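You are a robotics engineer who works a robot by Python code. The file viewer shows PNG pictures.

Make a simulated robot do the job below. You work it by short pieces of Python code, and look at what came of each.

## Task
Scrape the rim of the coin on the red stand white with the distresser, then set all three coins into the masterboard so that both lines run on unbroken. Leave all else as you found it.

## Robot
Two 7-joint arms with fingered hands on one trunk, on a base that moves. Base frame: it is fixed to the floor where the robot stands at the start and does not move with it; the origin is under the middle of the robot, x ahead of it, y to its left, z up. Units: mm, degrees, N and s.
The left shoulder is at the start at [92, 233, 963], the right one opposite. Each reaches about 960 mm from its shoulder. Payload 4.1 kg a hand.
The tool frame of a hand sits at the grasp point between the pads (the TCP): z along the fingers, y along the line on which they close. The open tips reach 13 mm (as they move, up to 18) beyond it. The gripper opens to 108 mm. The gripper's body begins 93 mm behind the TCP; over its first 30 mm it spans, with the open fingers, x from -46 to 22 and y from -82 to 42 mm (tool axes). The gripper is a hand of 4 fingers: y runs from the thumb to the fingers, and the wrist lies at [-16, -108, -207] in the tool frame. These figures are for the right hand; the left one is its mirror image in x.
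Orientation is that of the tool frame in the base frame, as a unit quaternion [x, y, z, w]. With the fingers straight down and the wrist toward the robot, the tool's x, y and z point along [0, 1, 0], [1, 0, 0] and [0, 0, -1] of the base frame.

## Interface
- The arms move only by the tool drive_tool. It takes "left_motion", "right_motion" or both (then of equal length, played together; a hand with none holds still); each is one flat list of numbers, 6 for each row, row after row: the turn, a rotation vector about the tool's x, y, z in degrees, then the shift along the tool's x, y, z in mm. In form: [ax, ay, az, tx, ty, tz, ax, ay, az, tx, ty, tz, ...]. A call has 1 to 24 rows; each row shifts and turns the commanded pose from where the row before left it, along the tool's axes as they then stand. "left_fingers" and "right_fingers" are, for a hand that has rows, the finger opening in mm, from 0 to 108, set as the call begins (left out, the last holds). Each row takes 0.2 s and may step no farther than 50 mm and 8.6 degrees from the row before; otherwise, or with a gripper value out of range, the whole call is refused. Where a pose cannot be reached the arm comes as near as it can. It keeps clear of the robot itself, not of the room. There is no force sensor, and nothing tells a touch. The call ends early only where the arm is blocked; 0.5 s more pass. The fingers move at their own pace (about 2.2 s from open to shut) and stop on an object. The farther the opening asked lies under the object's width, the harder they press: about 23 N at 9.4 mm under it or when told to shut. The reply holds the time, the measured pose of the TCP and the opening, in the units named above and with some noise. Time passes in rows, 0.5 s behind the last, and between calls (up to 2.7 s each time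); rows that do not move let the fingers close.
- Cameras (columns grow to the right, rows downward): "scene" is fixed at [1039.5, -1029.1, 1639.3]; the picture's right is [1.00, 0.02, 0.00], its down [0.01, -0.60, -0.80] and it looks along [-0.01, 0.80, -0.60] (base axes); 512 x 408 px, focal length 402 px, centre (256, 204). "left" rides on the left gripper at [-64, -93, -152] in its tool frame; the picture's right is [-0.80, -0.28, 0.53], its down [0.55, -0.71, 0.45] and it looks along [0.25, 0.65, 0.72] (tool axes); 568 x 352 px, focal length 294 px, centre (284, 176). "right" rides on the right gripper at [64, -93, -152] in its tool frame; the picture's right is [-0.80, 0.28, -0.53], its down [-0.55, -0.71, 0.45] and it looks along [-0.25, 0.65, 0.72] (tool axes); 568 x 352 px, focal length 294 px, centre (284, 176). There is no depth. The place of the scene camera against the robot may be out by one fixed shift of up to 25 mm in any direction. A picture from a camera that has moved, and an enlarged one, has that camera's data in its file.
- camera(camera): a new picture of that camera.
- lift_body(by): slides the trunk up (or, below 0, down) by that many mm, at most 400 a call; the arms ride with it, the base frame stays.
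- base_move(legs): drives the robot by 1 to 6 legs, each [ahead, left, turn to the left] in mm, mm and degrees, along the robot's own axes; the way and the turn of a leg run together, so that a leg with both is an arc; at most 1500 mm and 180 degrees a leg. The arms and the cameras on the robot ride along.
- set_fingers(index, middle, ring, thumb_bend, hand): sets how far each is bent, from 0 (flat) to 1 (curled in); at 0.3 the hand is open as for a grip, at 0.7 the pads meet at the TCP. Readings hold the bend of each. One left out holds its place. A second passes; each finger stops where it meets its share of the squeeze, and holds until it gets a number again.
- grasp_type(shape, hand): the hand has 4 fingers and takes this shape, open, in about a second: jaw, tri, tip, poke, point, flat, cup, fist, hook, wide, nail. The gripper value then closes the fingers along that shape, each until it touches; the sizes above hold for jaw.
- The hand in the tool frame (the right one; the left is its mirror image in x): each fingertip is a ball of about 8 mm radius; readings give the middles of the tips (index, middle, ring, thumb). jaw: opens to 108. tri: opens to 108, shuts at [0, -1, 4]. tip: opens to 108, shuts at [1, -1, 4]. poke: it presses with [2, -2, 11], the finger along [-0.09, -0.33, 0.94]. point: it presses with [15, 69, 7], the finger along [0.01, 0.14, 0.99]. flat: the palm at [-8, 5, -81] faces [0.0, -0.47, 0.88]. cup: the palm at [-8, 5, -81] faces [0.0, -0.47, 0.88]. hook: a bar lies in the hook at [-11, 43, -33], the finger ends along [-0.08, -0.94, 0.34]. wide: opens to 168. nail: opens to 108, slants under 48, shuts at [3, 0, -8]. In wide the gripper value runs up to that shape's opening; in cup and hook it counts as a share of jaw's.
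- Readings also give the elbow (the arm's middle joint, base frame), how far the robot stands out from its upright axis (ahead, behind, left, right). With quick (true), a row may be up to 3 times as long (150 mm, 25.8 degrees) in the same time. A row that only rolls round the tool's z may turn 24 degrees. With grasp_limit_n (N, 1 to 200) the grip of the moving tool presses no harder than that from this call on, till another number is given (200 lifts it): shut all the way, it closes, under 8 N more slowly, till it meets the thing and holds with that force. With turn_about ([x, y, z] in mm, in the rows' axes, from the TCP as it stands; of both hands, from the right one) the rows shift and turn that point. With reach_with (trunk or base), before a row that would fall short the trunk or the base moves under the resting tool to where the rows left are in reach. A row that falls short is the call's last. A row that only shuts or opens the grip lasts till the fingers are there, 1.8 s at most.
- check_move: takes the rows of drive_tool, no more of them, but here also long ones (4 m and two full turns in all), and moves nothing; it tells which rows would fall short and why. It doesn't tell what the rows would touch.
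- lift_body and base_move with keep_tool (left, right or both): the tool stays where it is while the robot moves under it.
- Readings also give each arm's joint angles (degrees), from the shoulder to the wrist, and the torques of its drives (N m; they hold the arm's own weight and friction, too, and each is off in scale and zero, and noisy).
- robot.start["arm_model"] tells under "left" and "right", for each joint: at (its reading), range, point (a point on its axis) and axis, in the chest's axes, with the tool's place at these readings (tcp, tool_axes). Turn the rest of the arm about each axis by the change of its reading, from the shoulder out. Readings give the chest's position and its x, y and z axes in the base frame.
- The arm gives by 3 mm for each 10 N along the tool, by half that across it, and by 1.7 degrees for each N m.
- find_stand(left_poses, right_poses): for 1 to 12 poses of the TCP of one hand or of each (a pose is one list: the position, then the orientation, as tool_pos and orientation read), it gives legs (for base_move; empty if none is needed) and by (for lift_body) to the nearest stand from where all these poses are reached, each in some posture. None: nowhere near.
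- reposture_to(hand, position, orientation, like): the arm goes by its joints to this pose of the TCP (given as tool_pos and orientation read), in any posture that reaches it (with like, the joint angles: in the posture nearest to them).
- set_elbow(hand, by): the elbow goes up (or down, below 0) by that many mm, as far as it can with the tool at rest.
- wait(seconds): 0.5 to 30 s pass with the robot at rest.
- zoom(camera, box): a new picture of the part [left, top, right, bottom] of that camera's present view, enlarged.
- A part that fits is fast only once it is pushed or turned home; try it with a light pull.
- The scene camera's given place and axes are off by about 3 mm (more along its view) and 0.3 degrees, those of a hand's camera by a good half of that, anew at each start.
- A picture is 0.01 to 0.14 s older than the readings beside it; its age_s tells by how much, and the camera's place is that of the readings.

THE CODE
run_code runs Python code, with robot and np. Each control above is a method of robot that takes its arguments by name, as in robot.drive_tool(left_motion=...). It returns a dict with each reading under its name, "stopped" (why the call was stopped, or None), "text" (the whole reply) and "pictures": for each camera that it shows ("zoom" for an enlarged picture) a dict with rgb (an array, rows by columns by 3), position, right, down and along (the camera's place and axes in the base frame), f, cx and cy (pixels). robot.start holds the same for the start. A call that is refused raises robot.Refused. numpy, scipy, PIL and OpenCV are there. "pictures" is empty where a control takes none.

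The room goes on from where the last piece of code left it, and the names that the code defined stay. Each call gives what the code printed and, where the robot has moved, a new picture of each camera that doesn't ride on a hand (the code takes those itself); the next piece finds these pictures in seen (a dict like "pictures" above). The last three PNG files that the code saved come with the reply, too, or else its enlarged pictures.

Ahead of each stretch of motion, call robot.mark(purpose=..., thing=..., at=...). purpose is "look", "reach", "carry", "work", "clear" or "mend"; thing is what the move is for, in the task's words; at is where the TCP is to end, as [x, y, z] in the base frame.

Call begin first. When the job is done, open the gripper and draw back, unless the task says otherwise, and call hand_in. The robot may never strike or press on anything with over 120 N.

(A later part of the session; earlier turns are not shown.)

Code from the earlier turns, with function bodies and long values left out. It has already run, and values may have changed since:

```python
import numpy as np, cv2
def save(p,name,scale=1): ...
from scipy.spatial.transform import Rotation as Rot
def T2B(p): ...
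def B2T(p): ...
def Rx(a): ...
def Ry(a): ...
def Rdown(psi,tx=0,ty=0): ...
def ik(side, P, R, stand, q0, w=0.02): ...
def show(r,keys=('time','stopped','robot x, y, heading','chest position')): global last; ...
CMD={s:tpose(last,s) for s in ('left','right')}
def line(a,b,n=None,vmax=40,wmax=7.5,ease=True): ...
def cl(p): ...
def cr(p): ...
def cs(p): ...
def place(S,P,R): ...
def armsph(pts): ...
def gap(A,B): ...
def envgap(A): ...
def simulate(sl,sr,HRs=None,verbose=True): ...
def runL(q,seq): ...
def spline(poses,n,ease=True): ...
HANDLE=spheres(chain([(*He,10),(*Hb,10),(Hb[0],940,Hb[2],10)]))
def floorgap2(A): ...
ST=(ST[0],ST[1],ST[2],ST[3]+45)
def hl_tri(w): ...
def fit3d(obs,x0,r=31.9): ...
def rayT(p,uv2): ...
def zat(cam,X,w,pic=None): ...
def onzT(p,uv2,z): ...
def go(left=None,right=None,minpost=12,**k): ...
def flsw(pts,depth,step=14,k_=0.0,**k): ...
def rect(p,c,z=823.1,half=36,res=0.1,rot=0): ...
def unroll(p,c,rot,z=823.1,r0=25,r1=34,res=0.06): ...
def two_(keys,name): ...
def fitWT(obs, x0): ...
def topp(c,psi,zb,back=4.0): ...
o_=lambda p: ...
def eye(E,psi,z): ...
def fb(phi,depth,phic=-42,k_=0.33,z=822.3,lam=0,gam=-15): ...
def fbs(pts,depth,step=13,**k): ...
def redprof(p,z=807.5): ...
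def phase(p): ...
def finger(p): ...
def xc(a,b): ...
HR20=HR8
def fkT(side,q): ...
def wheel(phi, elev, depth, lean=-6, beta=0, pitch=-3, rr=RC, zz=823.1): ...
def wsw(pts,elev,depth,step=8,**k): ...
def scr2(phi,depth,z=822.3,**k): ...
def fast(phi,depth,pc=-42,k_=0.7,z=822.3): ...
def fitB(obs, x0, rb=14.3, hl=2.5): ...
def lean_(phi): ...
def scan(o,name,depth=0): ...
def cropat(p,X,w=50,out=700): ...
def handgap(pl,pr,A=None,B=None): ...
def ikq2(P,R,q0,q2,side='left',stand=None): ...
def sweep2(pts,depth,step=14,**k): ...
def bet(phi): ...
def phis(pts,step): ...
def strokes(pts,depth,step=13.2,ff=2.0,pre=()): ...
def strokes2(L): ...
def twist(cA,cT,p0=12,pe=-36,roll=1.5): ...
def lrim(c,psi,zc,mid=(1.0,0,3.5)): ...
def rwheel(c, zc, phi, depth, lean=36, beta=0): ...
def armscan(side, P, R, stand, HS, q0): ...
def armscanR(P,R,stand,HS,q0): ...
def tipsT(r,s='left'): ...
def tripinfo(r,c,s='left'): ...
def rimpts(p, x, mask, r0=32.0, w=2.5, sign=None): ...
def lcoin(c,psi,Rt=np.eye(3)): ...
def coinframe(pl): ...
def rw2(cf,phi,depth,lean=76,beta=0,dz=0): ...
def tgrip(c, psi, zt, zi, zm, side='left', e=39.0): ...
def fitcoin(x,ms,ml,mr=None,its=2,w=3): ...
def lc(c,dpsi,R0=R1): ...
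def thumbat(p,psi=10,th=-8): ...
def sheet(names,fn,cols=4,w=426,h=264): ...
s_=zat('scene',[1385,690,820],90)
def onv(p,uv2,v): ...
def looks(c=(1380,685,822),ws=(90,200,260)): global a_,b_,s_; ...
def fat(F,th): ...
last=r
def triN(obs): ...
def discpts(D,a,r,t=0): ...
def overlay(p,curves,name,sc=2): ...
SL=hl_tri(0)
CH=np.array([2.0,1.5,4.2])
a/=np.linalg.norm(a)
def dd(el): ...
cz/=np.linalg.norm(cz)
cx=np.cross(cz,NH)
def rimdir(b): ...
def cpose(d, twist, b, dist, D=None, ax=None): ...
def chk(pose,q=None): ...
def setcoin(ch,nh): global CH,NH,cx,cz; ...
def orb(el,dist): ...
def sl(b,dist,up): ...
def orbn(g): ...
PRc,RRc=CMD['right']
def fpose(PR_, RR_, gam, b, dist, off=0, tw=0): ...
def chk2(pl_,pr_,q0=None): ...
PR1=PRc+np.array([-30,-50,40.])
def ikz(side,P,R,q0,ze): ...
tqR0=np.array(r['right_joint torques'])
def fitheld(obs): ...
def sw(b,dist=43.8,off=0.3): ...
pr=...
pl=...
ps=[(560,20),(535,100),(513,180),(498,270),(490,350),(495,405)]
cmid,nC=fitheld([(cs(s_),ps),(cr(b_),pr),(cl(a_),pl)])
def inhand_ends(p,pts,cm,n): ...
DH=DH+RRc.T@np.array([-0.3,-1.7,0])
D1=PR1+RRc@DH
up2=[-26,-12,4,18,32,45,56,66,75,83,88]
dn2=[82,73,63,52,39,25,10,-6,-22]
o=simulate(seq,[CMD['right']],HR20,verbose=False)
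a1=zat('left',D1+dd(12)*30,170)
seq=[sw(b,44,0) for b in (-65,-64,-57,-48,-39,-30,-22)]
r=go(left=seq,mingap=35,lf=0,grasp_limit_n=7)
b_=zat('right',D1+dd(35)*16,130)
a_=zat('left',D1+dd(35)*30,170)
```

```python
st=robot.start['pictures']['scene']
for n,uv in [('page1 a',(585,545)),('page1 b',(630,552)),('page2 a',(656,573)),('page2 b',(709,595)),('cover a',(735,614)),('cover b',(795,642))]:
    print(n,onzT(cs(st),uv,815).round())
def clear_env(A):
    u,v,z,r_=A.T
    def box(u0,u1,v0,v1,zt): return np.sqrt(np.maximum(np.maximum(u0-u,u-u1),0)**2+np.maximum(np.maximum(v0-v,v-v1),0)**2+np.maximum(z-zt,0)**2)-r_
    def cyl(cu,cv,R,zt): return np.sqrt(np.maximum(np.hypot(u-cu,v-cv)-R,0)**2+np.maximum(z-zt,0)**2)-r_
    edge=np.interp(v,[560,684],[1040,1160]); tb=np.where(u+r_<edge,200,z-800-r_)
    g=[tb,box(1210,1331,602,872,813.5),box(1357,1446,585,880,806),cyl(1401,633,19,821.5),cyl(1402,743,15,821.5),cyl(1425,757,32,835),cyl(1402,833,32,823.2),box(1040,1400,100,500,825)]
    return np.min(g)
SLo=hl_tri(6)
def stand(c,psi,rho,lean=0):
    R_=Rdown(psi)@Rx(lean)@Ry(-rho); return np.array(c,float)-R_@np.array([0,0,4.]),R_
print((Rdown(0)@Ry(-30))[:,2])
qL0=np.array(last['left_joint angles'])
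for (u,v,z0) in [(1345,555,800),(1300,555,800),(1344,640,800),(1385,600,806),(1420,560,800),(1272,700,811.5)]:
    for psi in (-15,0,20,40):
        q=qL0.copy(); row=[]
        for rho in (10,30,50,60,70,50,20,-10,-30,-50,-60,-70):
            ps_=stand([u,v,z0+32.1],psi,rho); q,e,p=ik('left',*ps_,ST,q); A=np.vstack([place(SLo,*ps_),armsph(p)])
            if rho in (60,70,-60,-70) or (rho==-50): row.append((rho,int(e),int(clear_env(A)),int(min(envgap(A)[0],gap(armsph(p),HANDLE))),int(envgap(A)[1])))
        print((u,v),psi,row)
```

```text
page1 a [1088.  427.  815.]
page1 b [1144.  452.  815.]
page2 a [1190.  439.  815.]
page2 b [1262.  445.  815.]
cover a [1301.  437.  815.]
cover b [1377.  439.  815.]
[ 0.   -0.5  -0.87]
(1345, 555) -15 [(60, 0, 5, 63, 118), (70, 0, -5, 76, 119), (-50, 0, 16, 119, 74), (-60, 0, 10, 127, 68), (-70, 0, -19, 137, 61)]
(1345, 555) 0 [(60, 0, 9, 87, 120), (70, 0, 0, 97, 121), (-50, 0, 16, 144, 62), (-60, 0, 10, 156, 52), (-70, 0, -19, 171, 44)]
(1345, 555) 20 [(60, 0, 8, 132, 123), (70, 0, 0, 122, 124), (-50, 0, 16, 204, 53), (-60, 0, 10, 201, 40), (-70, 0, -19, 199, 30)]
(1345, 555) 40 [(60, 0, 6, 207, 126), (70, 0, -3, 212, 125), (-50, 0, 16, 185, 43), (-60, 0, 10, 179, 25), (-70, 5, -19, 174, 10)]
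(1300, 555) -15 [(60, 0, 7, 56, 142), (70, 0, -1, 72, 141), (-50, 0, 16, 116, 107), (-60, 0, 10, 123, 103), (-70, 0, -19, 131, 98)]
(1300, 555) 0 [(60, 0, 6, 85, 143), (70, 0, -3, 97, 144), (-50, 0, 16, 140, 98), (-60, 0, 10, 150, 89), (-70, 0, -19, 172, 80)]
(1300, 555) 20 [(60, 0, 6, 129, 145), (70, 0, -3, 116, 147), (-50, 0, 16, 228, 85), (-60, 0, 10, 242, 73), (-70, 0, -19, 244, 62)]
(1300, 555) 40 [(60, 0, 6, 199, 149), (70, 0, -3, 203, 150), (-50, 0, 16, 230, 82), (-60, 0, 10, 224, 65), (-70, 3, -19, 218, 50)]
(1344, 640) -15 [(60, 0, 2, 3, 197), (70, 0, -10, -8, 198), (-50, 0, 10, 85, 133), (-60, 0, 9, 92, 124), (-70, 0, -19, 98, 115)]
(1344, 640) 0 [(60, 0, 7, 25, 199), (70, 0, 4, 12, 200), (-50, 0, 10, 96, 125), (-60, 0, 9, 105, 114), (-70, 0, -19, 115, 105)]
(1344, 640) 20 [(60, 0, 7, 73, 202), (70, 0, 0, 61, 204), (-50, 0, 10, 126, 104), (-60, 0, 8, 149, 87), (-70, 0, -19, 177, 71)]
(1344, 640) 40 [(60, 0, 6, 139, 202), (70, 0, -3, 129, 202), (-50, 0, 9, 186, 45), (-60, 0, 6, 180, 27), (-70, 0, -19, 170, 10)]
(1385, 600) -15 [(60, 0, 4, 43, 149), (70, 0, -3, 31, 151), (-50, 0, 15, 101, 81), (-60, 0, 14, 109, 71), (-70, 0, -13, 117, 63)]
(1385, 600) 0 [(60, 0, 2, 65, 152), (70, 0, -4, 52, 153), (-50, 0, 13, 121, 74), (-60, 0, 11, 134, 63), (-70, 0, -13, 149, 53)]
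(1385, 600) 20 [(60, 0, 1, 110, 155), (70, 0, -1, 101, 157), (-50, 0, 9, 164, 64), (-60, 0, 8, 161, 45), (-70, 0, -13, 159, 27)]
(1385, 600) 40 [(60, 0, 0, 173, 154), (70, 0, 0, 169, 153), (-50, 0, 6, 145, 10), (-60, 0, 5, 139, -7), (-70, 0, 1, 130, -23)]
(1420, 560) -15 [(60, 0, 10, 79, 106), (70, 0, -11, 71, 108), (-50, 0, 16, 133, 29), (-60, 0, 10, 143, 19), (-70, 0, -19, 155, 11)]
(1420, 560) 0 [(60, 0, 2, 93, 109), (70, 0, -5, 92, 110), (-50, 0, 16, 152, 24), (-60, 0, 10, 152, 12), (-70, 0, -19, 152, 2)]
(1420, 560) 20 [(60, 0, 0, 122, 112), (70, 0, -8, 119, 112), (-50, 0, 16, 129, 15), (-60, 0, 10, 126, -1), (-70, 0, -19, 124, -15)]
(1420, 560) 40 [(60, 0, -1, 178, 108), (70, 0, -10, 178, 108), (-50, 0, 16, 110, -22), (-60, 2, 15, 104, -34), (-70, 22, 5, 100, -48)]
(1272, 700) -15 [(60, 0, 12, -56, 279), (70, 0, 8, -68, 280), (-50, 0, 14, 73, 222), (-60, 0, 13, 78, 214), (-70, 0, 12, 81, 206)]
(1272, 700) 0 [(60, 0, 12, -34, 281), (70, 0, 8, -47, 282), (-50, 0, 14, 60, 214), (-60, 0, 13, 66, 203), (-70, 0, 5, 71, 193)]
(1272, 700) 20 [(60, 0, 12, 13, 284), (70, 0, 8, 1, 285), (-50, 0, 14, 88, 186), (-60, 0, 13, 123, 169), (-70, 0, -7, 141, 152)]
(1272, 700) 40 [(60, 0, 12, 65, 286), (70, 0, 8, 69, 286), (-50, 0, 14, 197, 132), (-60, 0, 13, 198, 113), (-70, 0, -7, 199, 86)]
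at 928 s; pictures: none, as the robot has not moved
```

```python
s_=zat('scene',D1+dd(35)*35,50); save(s_,'s.png',2)
pr=[(10,153),(120,173),(230,201),(330,230),(430,266),(510,308),(565,350),(572,380),(530,403),(450,413),(330,408)]
pl=[(295,155),(370,118),(460,95),(550,90),(630,101),(700,130),(748,185),(763,245),(748,315),(700,382),(630,440),(560,479),(470,512)]
cmid,nC=fitheld([(cr(b_),pr),(cl(a_),pl)])
print('orange, blue, orange2',inhand_ends(cl(a_),[(636,102),(737,163),(560,478)],cmid,nC))
cv=[(discpts(cmid+0.8*nC,nC,32.05),'yellow')]
overlay(cs(s_),cv,'s.png')
```

```text
centre [1348.03  554.8   923.7 ] normal [-0.98  0.02 -0.18] tilt 100.5 res 0.8 low [1353.86  554.75  892.18] high [1342.2   554.85  955.22]
rel to command [3.47 1.24 1.65] [-0.03 -0.99 -0.11]
orange, blue, orange2 [-112.0, -84.9, 11.0]
at 928 s; pictures: s.png
```

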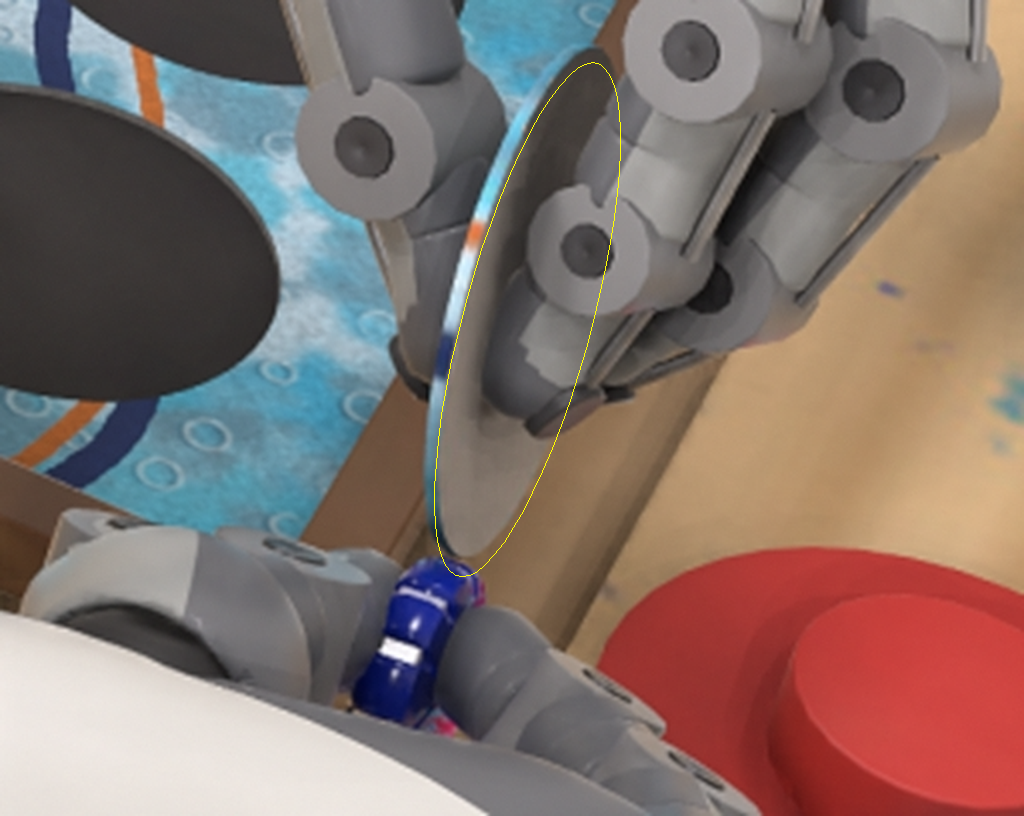

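```python
setcoin([3.3,1.0,1.0],[-0.03,-0.99,-0.11])
def coinsph():
    th=np.radians(np.arange(0,360,20)); return np.c_[CH+30*(np.outer(np.cos(th),cz)+np.outer(np.sin(th),cx)),np.full(len(th),2.)]
SL=np.vstack([hl_tri(0),coinsph()])
def standc(c,psi,rho,ch=None):
    R_=Rdown(psi)@Ry(-rho); return np.array(c,float)-R_@(CH if ch is None else np.array(ch,float)),R_
CS=np.array([1340,553,832.6]); PSI=5
PR2=np.array([1325,400,1015.])
n=18
wl=[CMD['left'],(CMD['left'][0]+[0,14,2],CMD['left'][1]),standc([1343,575,895],PSI,-5),standc([1341,560,858],PSI,-42),standc(CS+[0,0,8],PSI,-55)]
sl_=spline(wl,n)+[standc(CS+[0,0,3],PSI,-55),standc(CS,PSI,-55)]
sr_=spline([CMD['right'],(CMD['right'][0]+[-3,-25,8],RRc),(PR2,RRc)],13)
o=simulate(sl_,sr_,HR20); print([round(clear_env(place(hl_tri(0),*p))) for p in sl_[-6:]]); print(runL(np.array(last['left_joint angles']),sl_)[::4])
print(max(np.degrees(Rot.from_matrix(p[1].T@q[1]).magnitude()) for p,q in zip([CMD['left']]+sl_,sl_)))
```

```text
hands, Lwall, Lposter, Rwall, Rposter, eL, eR, Lelbow v,z, Relbow z, q6L, q6R
[[  24   66  143  209   50    0    0  793  939  963  -55  -50]
 [  35   66  144  210   52    0    0  793  942  968  -59  -50]
 [  44   66  145  212   55    0    0  793  947  973  -64  -50]
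 [  56   67  146  214   59    0    0  792  951  980  -69  -50]
 [  68   69  145  216   65    0    0  790  956  988  -75  -50]
 [  81   74  144  219   72    0    0  785  961  997  -81  -51]
 [  96   80  143  223   80    0    0  779  967 1007  -86  -51]
 [  98   88  141  226   89    0    0  771  972 1018  -92  -52]
 [  76   95  136  230   98    0    0  764  977 1029  -96  -53]
 [  55  103  129  234  107    0    0  756  981 1040  -99  -54]
 [  40  112  119  237  116    0    0  747  984 1124 -102  -54]
 [  37  123  108  240  124    0    6  736  987 1156 -105  -52]
 [  20  134   97  243  131    0   12  725  989 1159 -108  -50]
 [   4  145   87  243  131    0   12  714  991 1159 -110  -50]
 [  -4  156   78  243  131    0   12  703  992 1159 -112  -50]
 [  -5  166   71  243  131    0   12  693  992 1159 -113  -50]
 [   1  175   64  243  131    0   12  684  992 1159 -114  -50]
 [   8  183   59  243  131    0   12  676  992 1159 -115  -50]
 [  11  183   57  243  131    0   12  676  990 1159 -114  -50]
 [  14  184   56  243  131    0   12  675  989 1159 -114  -50]]
[35, 29, 24, 20, 15, 12]
[[  26   31  -42  122   32  -55   45    0  897  793  939   66   50]
 [  34   28  -48  122   23  -75   50    0  945  790  956   69   39]
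 [  42   22  -60  116   14  -96   52    0 1009  764  977   95   53]
 [  49   15  -76  106    2 -108   51    0 1055  725  989  134   88]
 [  52    9  -88   94   -3 -114   49    0 1080  684  992  175  131]]
6.3011068890494295
at 928 s; pictures: none, as the robot has not moved
```

```python
CS=np.array([1343,560,832.6]); PSI=5
for PR2 in ([1350,470,905.],[1355,455,900.],[1360,480,925.]):
    PR2=np.array(PR2)
    wl=[CMD['left'],(CMD['left'][0]+[0,12,0],CMD['left'][1]),standc([1344,572,885],PSI,8),standc(CS+[0,0,8],PSI,-12)]
    sl_=spline(wl,10)+[standc(CS+[0,0,3],PSI,-12),standc(CS,PSI,-12)]
    sr_=line(CMD['right'],(PR2,RRc),n=7)
    o=simulate(sl_,sr_,HR20,verbose=False); print(PR2,o[:,0].round(),o[-1].round())
print([round(clear_env(place(hl_tri(0),*p))) for p in sl_[-4:]]); print(runL(np.array(last['left_joint angles']),sl_+[standc(CS,PSI,r_) for r_ in (0,15,30,45,58)])[::2])
print(max(np.degrees(Rot.from_matrix(p[1].T@q[1]).magnitude()) for p,q in zip([CMD['left']]+sl_,sl_)))
```

```text
[1350.  470.  905.] [20. 26. 32. 40. 49. 57. 63. 60. 49. 38. 36. 35.] [ 35. 111. 108. 218.  58.   0.   0. 748. 958. 976. -91. -49.]
[1355.  455.  900.] [21. 30. 39. 49. 59. 69. 76. 74. 64. 53. 51. 50.] [ 50. 111. 108. 213.  51.   0.   0. 748. 958. 982. -91. -46.]
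[1360.  480.  925.] [18. 23. 27. 34. 44. 55. 56. 45. 31. 22. 21. 21.] [ 21. 111. 108. 208.  58.   0.   0. 748. 958. 984. -91. -51.]
[34, 26, 21, 18]
[[  26   30  -42  122   32  -56   45    0  898  791  938   68   51]
 [  30   29  -45  122   28  -67   49    0  925  791  948   68   42]
 [  35   27  -50  119   24  -79   52    0  958  783  957   76   44]
 [  38   24  -57  116   18  -87   53    0  981  770  961   89   54]
 [  40   21  -63  112   10  -91   53    0  997  754  960  105   68]
 [  40   20  -66  110    8  -91   54    0 1000  748  959  111   75]
 [  36   23  -60  113   14  -83   54    0  972  761  949   98   68]
 [  27   28  -46  112   36  -60   51    0  910  778  933   81   62]
 [  22   29  -37  104   69  -43   35    0  878  778  922   81   76]]
6.378036326800265
at 928 s; pictures: none, as the robot has not moved
```

```python
PR2=np.array([1350,468,905.])
wl=[CMD['left'],(CMD['left'][0]+[0,12,0],CMD['left'][1]),standc([1344,572,885],PSI,6),standc(CS+[0,0,8],PSI,-15)]
sl_=spline(wl,10)+[standc(CS+[0,0,3],PSI,-15),standc(CS,PSI,-15)]
sr_=line(CMD['right'],(PR2,RRc),n=7)
robot.mark(purpose='carry',thing='coin of the red stand, stood on the table to regrip',at=list(T2B(sl_[-1][0])))
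r=go(left=sl_,mingap=35,right=sr_,grasp_limit_n=200)
print(r['left_fingertips'],r['right_fingertips'])
looks(CS,(60,200,170))
```

```text
least gap hands 20.0 right to wall/poster 209.0 50.0 right elbow z 961.0
left elbow at end [1006  744  960] least gap to wall/handle 67 42 ik err 0
{'time': 930.7, 'stopped': None}
left T [1341.94  556.45  832.7 ] psi 5.1 z [ -2.8  25.7 -96.6] w 0.1 q [ 41.  20. -68. 110.   6. -93.  54.] elbow [1007.  744.  964.]
right T [1350.08  468.85  906.7 ] psi 0.1 z [ -5.8  88.5 -46.3] w 3.4 q [ 15.  49. -59. 128. -18. -50. 144.] elbow [1232.  -56.  975.]
left err [-0.37 -0.03 -0.01] [-0.07  0.31  0.12]
right err [0.08 0.85 1.7 ] [-0.19 -0.08 -0.29]
[[-10.0, 4.7, 4.4], [6.3, 4.6, 3.0], [26.8, -4.8, -71.2], [-1.9, -4.1, 1.5]] [[3.3, 0.2, 1.2], [-9.7, -1.5, -63.4], [-26.5, -3.5, -70.5], [0.5, -15.6, 4.1]]
at 931 s; pictures: scene, s.png, b.png, a.png
```

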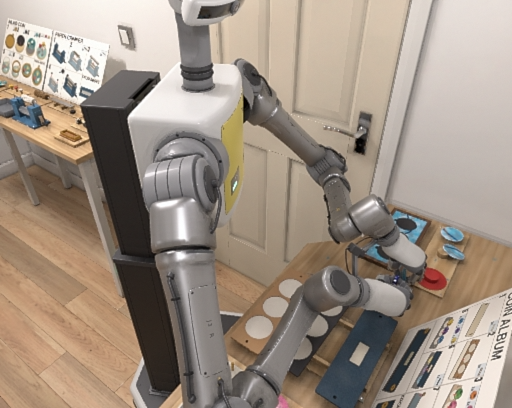

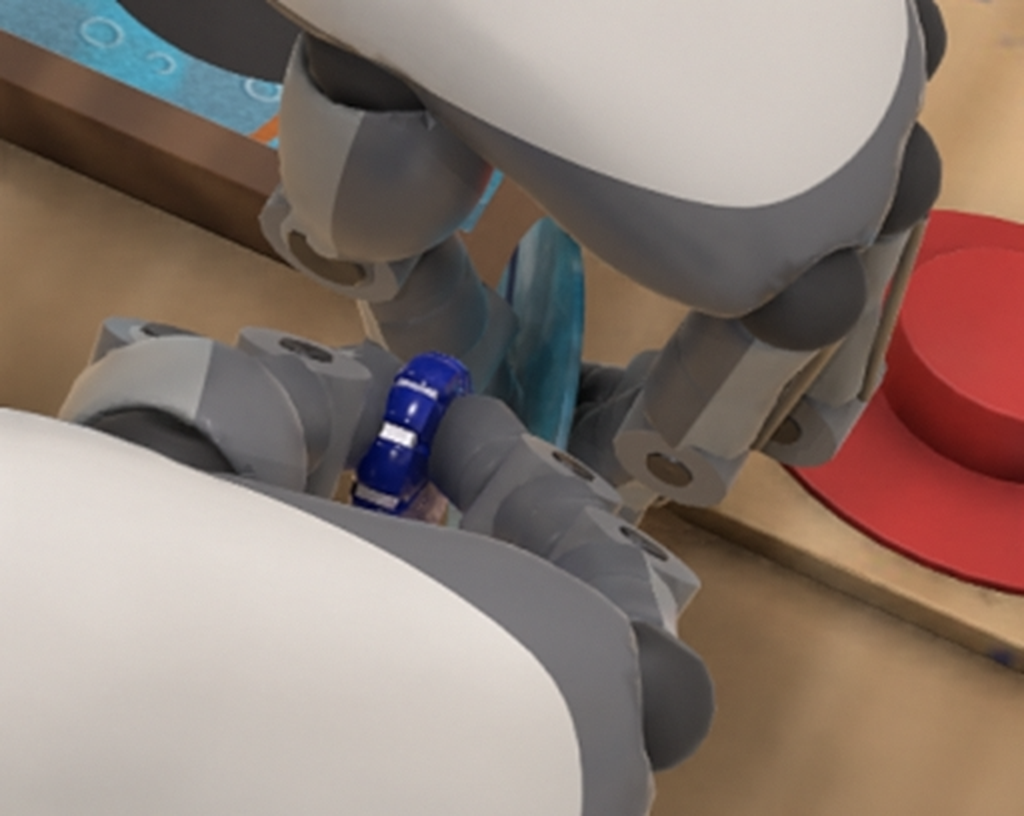

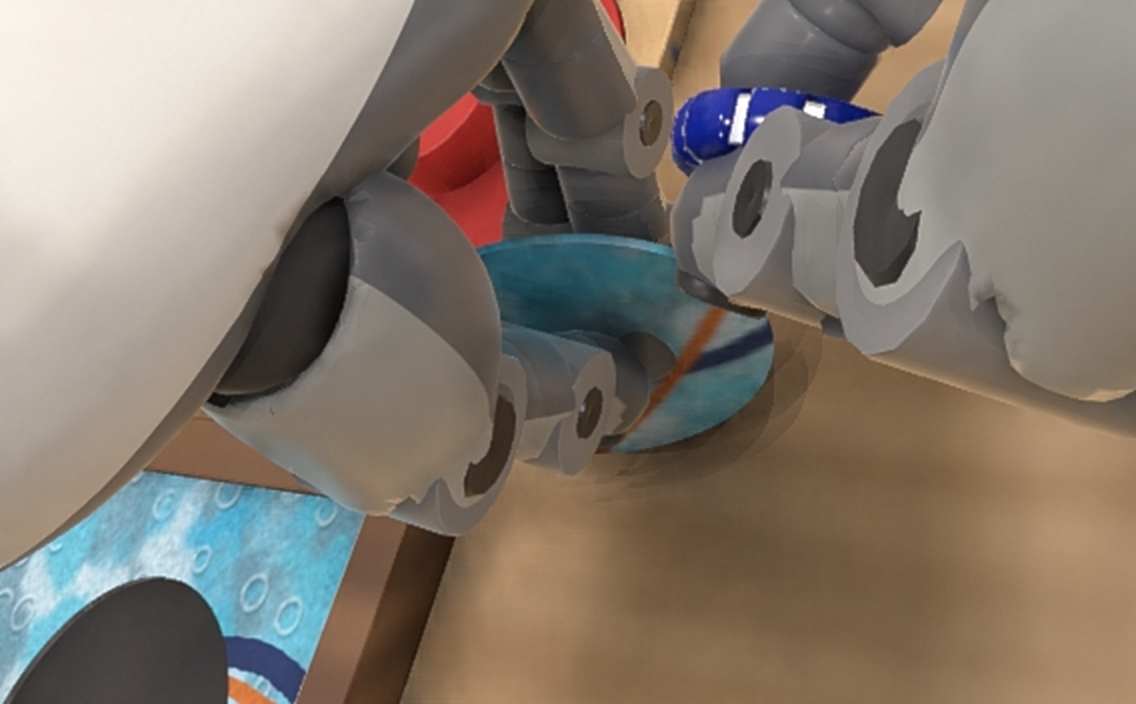

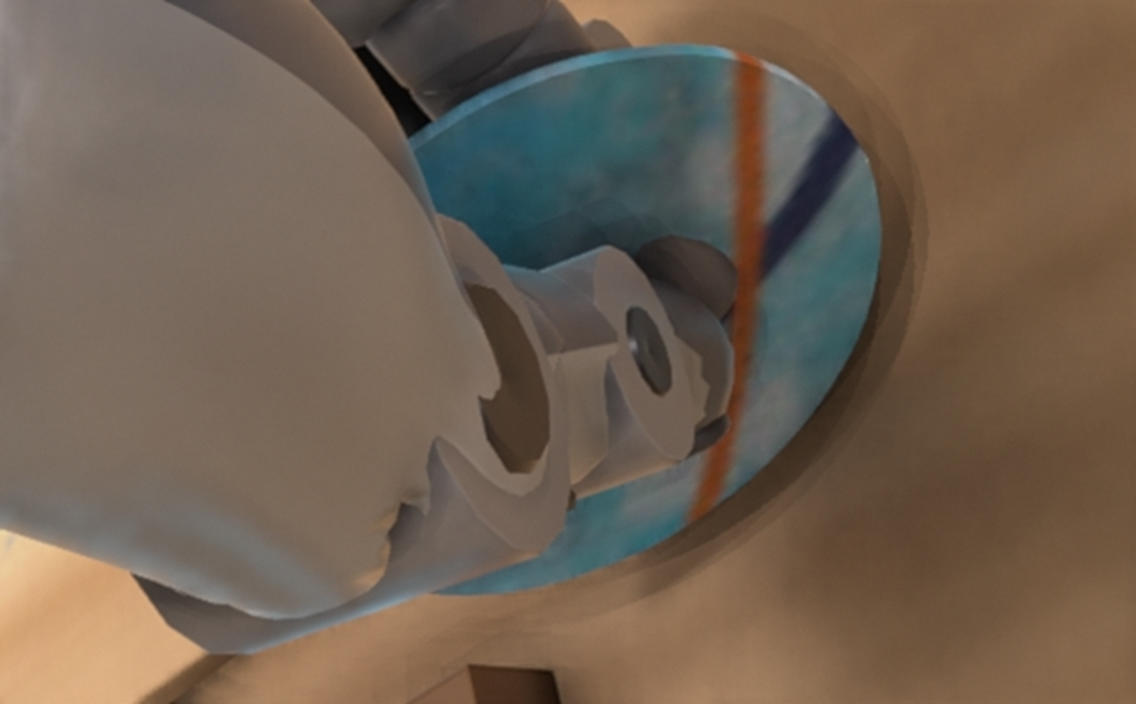

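```python
CSr=np.array([1343,560,832.1]); ch2=np.array([0.3,0.5,3.5])
def rollseq(r0,r1,cha,chb,n=10):
    t=np.arange(1,n+1)/n; te=0.75*t+0.25*(3*t**2-2*t**3)
    return [standc(CSr,PSI,r0+(r1-r0)*k,np.array(cha)+(np.array(chb)-cha)*min(1,2*k)) for k in te]
seq=[CMD['left'],CMD['left']]+rollseq(-15,58,CH,ch2)
robot.mark(purpose='reach',thing='coin of the red stand, new grip',at=list(T2B(seq[-1][0])))
r=go(left=seq,lf=7,mingap=35)
print(r['left_fingertips'],r['left_gripper_width'])
looks(CS,(60,200,170))
```

```text
left elbow at end [878 787 929] least gap to wall/handle 71 56 ik err 0
{'time': 934.4, 'stopped': None}
left T [1342.5   561.81  832.5 ] psi 5.2 z [  7.6 -84.4 -53.1] w 6.1 q [ 24.  32. -41. 105.  70. -39.  36.] elbow [877. 793. 935.]
right T [1348.87  470.45  904.8 ] psi 0.2 z [ -5.8  88.4 -46.4] w 3.4 q [ 15.  49. -59. 128. -18. -50. 144.] elbow [1232.  -56.  975.]
left err [ 0.24 -0.95 -1.71] [0.09 0.07 0.16]
[[-9.0, 10.8, 5.4], [9.3, 11.1, 4.1], [26.8, -7.4, -59.8], [0.2, -12.0, 3.2]] 6.1
at 934 s; pictures: scene, s.png, b.png, a.png
```

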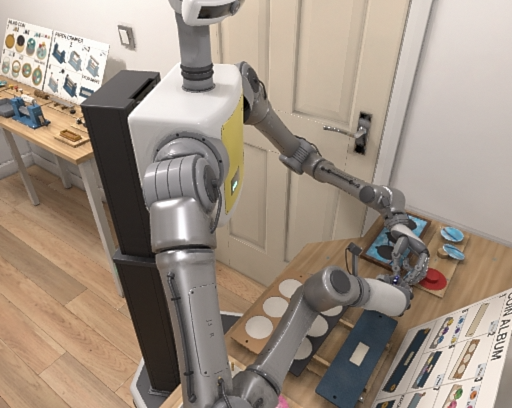

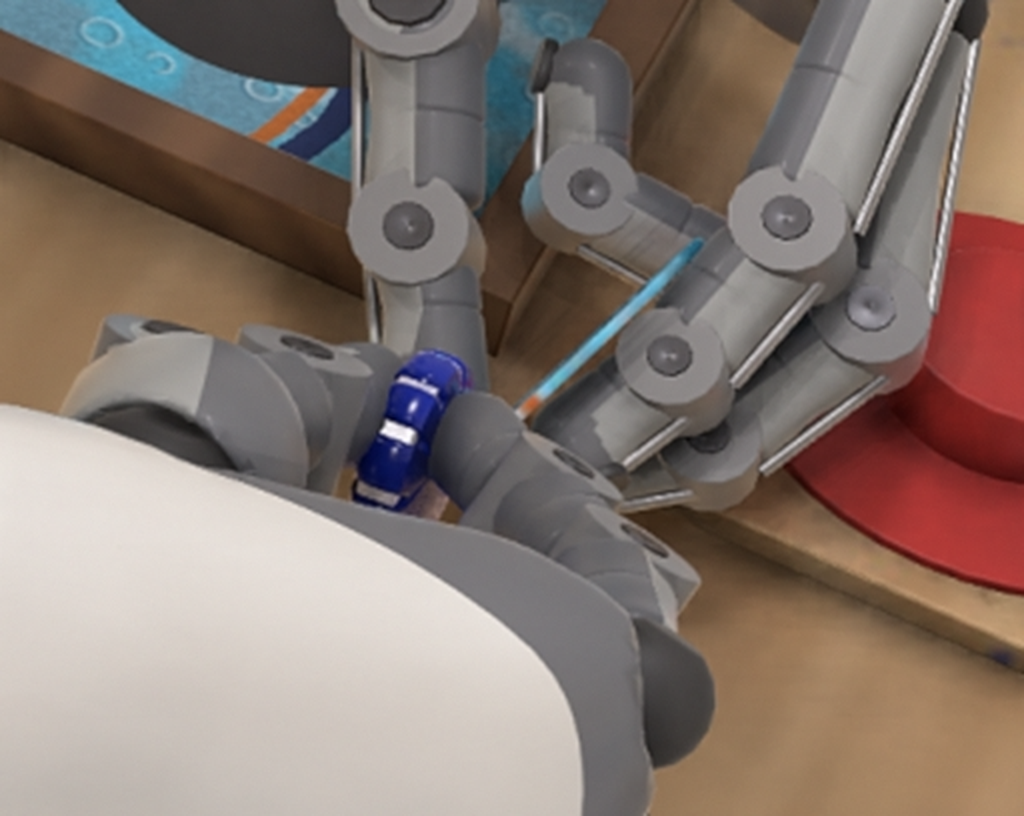

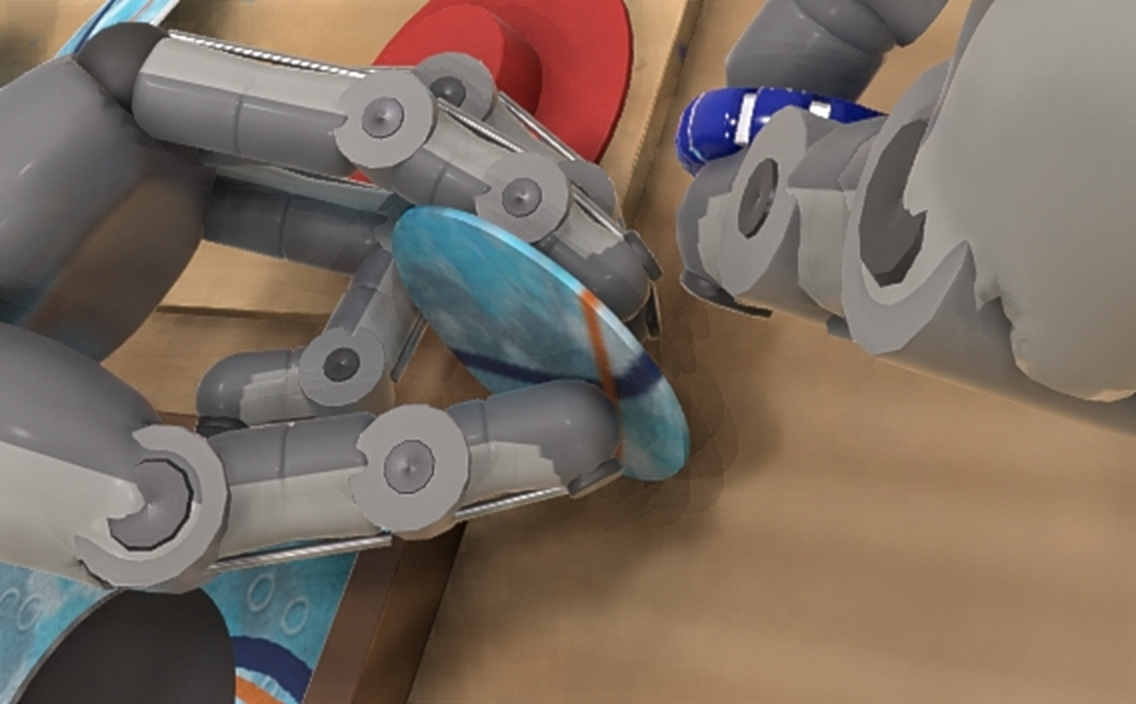

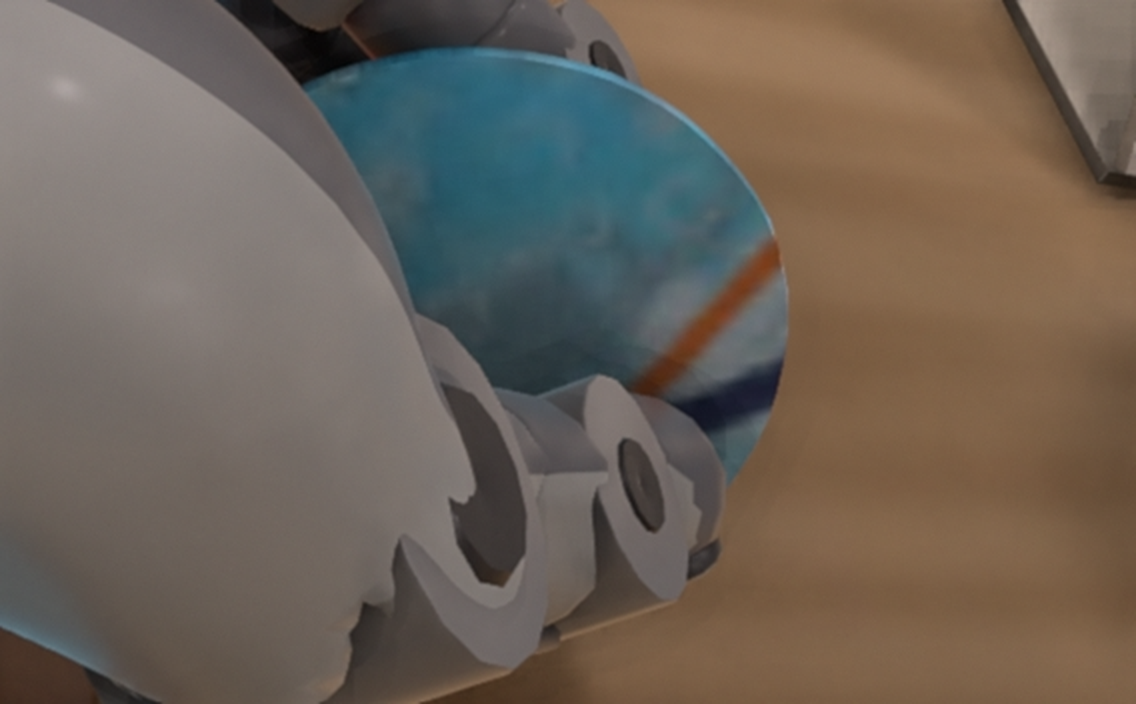

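```python
pr=[(394,245),(410,215),(450,218),(510,248),(580,298),(640,362),(680,425),(682,465),(655,480),(490,390),(440,338),(405,285)]
pl=[(320,88),(400,62),(480,54),(570,67),(660,108),(735,175),(778,255),(787,330),(770,410),(735,472)]
ps=[(697,241),(650,282),(590,338),(530,398)]
def fitfree(obs,c0,n0):
    n0=np.array(n0,float)/np.linalg.norm(n0); rv=np.cross([0,0,1.],n0); rv=rv/np.linalg.norm(rv)*np.degrees(np.arccos(n0[2]))
    x,R_=fit3d(obs,np.r_[c0,rv[:2]],r=32.05); nC=R_[:,2]; cmid=x[:3]-0.8*nC; Pc,Rc_=CMD['left']; print('rel to left command',Rc_.T@(cmid-Pc),Rc_.T@nC); return cmid,nC
cmid,nC=fitfree([(cs(s_),ps),(cr(b_),pr),(cl(a_),pl)],[1346,570,831],[-0.9,0.35,0.2])
print(inhand_ends(cl(a_),[(777,255),(778,385)],cmid,nC)); print(tipsT(last,'left').round(1))
```

```text
centre [1343.99  571.06  828.84] normal [-0.93  0.19  0.32] tilt 71.6 res 1.07 low [1334.1   573.16  798.43] high [1353.88  568.97  859.25]
rel to left command [ 8.96  3.18 -3.73] [-0.12 -0.91 -0.4 ]
[-68.2, -43.5]
[[1354.1  553.5  837.2]
 [1353.4  564.3  822.4]
 [1329.3  625.8  841.6]
 [1330.8  558.1  830.6]]
at 934 s; pictures: none, as the robot has not moved
```

```python
P0,R0=CMD['left']
setcoin([8.3,0.8,-3.5],[-0.03,-0.99,-0.11]); SL=np.vstack([hl_tri(0),coinsph()])
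CS2=np.array([1316,574.5,832.6]); PSI=3
way=[(P0+[0,0,4],R0),standc([1336,568,846],PSI,35),standc([1320,568,846],PSI,-10),standc(CS2+[0,-4,8],PSI,-22)]
seq=[(P0,R0),(P0+[0,1,0.7],R0),(P0+[0,1,2.0],R0),way[0]]+spline(way,13)
o=simulate(seq,[CMD['right']],HR20,verbose=False); print(o[:,0].round()); print([round(clear_env(place(hl_tri(0),*p))) for p in seq[::3]])
print([round(clear_env(place(hl_tri(7),*standc(CS2+[0,2,-0.5],PSI,r_,[0.3,0.5,3.5])))) for r_ in (-22,0,30,50,58)])
robot.mark(purpose='carry',thing='coin of the red stand, to the frame for a second regrip',at=list(T2B(seq[-1][0])))
r=go(left=seq,lf=0,mingap=35,grasp_limit_n=20)
print(r['left_fingertips'],r['left_gripper_width'])
looks(CS2,(60,200,170))
```

```text
[84. 84. 83. 81. 80. 77. 74. 73. 73. 72. 71. 66. 59. 50. 40. 33. 27.]
[12, 16, 27, 31, 30, 21]
[18, 15, 12, 12, 9]
left elbow at end [1003  754  965] least gap to wall/handle 63 42 ik err 0
{'time': 938.5, 'stopped': None}
left T [1315.39  562.23  833.6 ] psi 3.0 z [ -1.8  37.6 -92.6] w 0.0 q [ 42.  22. -73. 113.   3. -98.  54.] elbow [1001.  753.  965.]
right T [1349.8   470.85  905.7 ] psi 0.2 z [ -5.9  88.5 -46.2] w 3.4 q [ 15.  49. -59. 128. -18. -50. 144.] elbow [1229.  -58.  976.]
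left err [-0.14 -1.85 -0.65] [ 0.15 -0.11  0.04]
[[-9.7, 5.7, 5.0], [9.8, 4.6, 3.3], [26.7, -3.5, -71.3], [-0.9, -6.7, 2.9]] 0.0
at 939 s; pictures: scene, s.png, b.png, a.png
```

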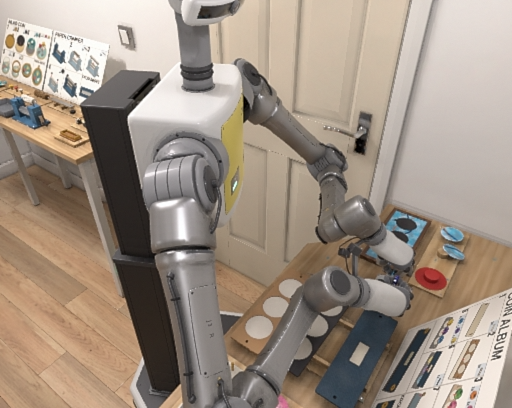

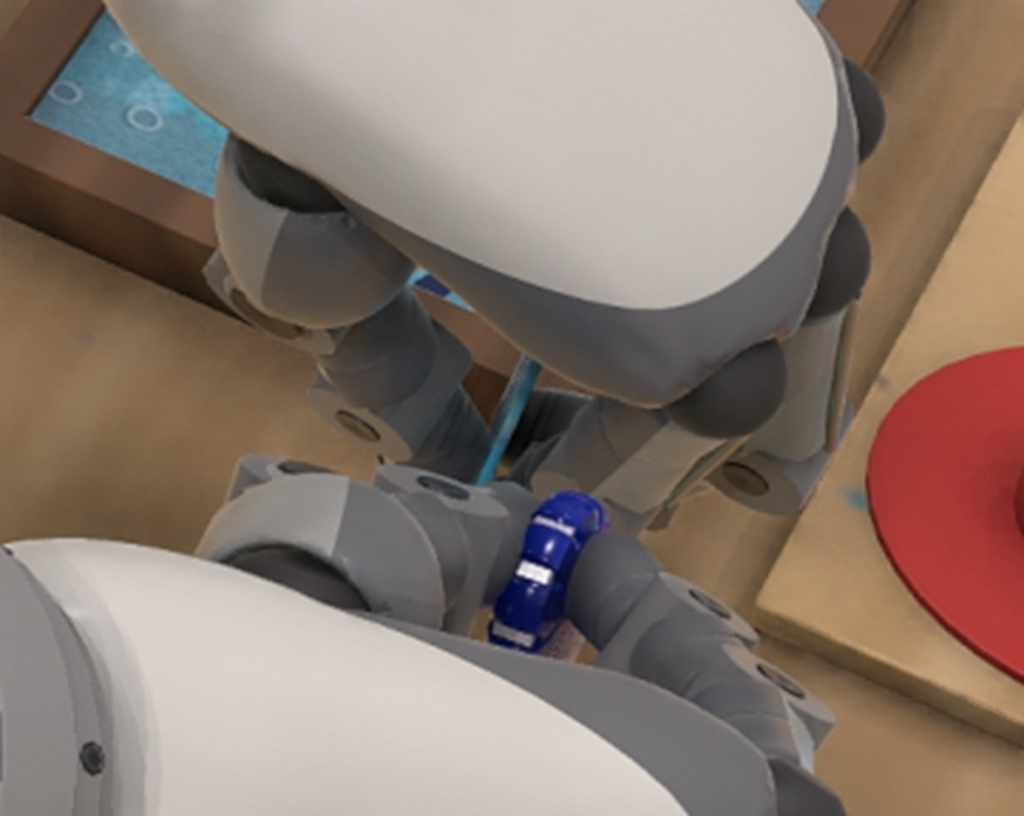

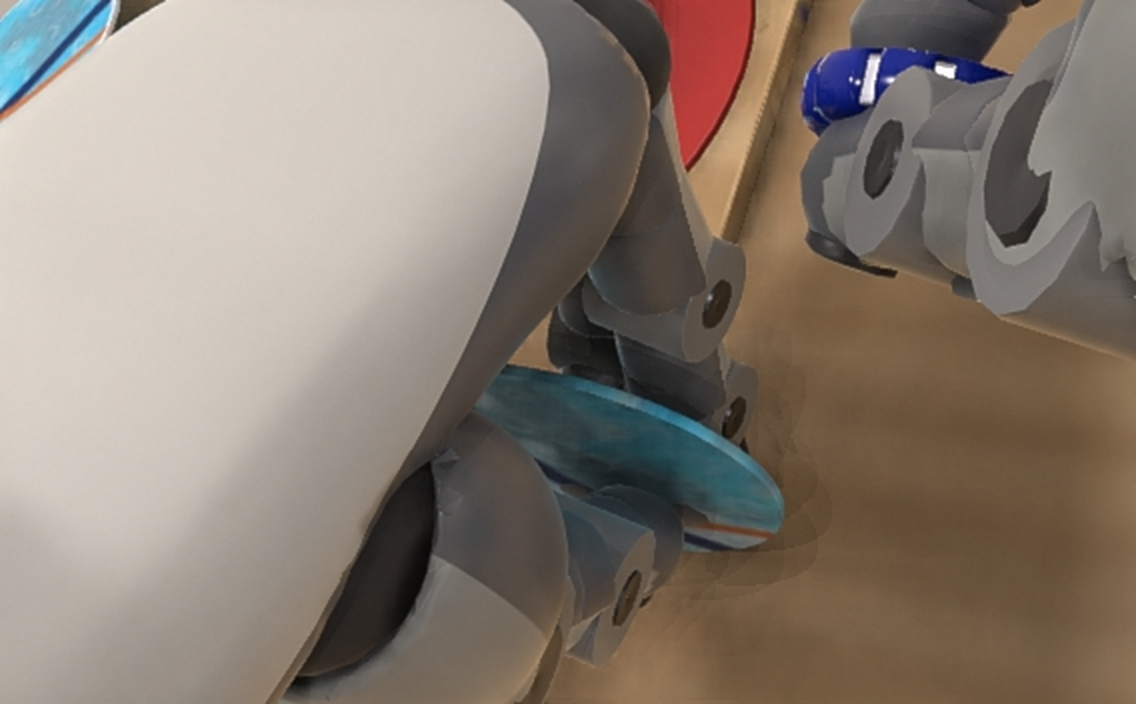

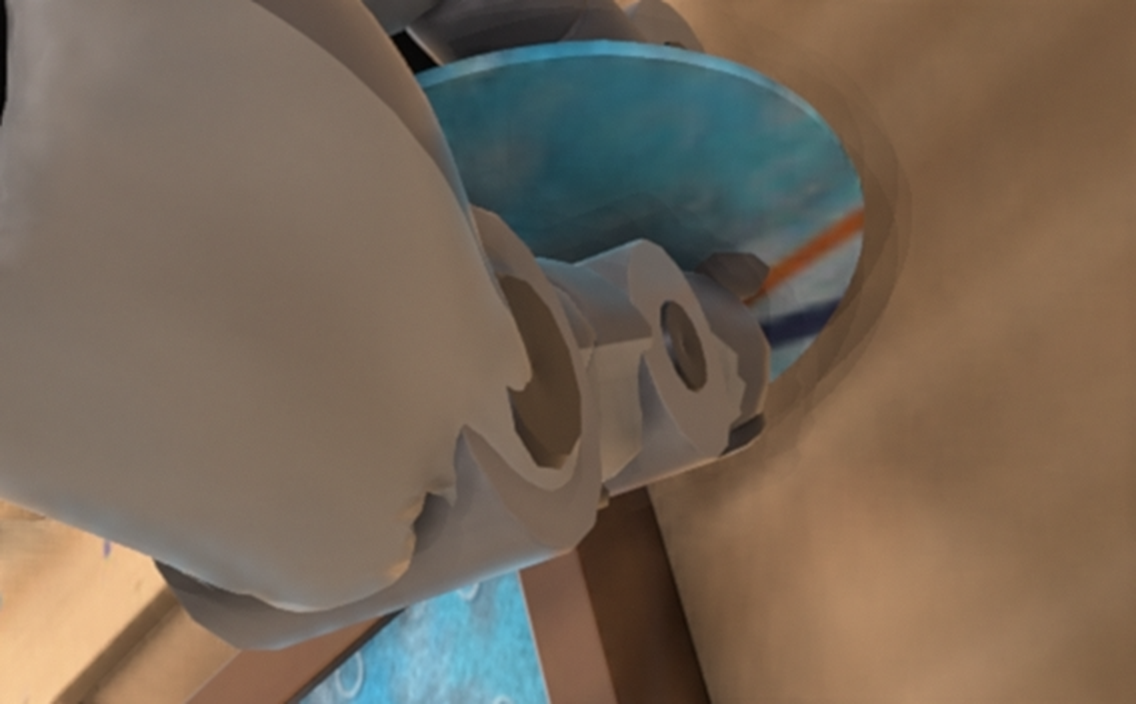

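```python
pr=[(510,375),(580,391),(650,414),(710,445),(755,483),(774,520),(760,542),(720,551),(690,551)]
pl=[(430,88),(510,66),(600,54),(690,62),(770,90),(830,135),(861,195),(856,265),(825,330),(780,378)]
cmid,nC=fitheld([(cr(b_),pr),(cl(a_),pl)])
print(inhand_ends(cl(a_),[(863,222),(833,312)],cmid,nC))
for uv,z in [((590,600),813.5),((610,690),813.5),((665,535),800),((705,690),800)]: print(onzT(cl(a_),uv,z).round(1))
```

```text
centre [1317.37  568.04  840.37] normal [-0.99 -0.1   0.12] tilt 83.0 res 0.73 low [1313.5   567.66  808.56] high [1321.24  568.42  872.18]
rel to command [ 5.87  2.83 -4.13] [ 0.   -0.99 -0.13]
[-61.0, -36.2]
[1304.7  603.5  813.5]
[1295.2  604.1  813.5]
[1312.5  603.8  800. ]
[1295.1  604.7  800. ]
at 939 s; pictures: none, as the robot has not moved
```

```python
setcoin([5.9,1.5,-4.1],[0,-0.99,-0.13])
CS2=np.array([1314,576.6,833.0])
seq=line(CMD['left'],standc(CS2,PSI,-22),n=3)
r=go(left=seq,mingap=35,quiet=True)
CSr=np.array([1314,578.3,832.3]); ch2=np.array([0.3,0.0,3.5])
seq=[CMD['left'],CMD['left']]+rollseq(-22,58,CH,ch2,n=11)
robot.mark(purpose='reach',thing='coin of the red stand, new grip',at=list(T2B(seq[-1][0])))
r=go(left=seq,lf=6,mingap=35)
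print(r['left_fingertips'],r['left_gripper_width'])
looks(CS2,(60,200,170))
```

```text
left elbow at end [996 762 965] least gap to wall/handle 97 60 ik err 0
left err [ 1.53 -1.45 -0.69] [0.1  0.04 0.07]
left elbow at end [857 816 948] least gap to wall/handle 40 27 ik err 0
Traceback (most recent call last):
  File "code622", line 8, in <module>
    r=go(left=seq,lf=6,mingap=35)
  File "code261", line 12, in go
    return _go2(left=left,right=right,**k)
  File "code232", line 8, in go
    assert g>=mingap, 'elbow too near the wall or handle'
           ^^^^^^^^^
AssertionError: elbow too near the wall or handle
at 940 s; pictures: scene
```

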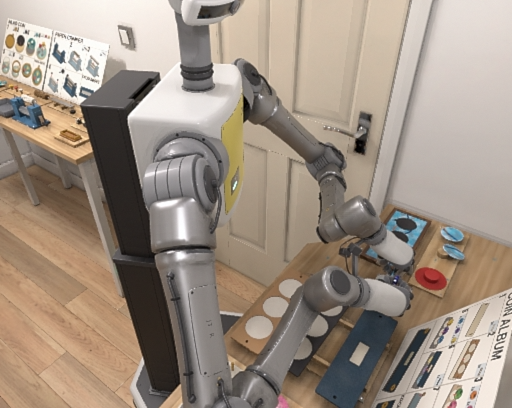

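```python
r=robot.set_elbow(hand='left',by=-25); show(r,('time','stopped'))
r=go(left=seq,lf=6,mingap=40)
print(r['left_fingertips'],r['left_gripper_width'])
looks(CS2,(60,200,170))
```

```text
{'time': 940.5, 'stopped': None}
left T [1314.18  571.59  826.  ] psi 3.1 z [ -2.1  37.6 -92.7] w 0.0 q [ 37.  20. -69. 112.  -1. -97.  48.] elbow [980. 743. 945.]
right T [1349.83  470.99  905.6 ] psi 0.2 z [ -5.9  88.5 -46.2] w 3.4 q [ 15.  49. -59. 128. -18. -50. 144.] elbow [1234.  -53.  976.]
left elbow at end [853 781 920] least gap to wall/handle 73 63 ik err 0
{'time': 944.4, 'stopped': None}
left T [1312.22  580.44  833.  ] psi 3.2 z [  4.6 -84.7 -53. ] w 6.0 q [ 19.  32. -34. 107.  75. -46.  29.] elbow [850. 790. 926.]
right T [1350.49  471.08  906.  ] psi 0.2 z [ -5.9  88.3 -46.5] w 3.4 q [ 15.  49. -59. 128. -18. -50. 144.] elbow [1234.  -53.  976.]
left err [-1.63 -0.67 -1.41] [-0.02  0.1   0.2 ]
[[-9.1, 10.9, 4.3], [8.5, 10.8, 4.3], [26.8, -6.9, -59.1], [-0.3, -12.6, 2.4]] 6.0
at 944 s; pictures: scene, s.png, b.png, a.png
```

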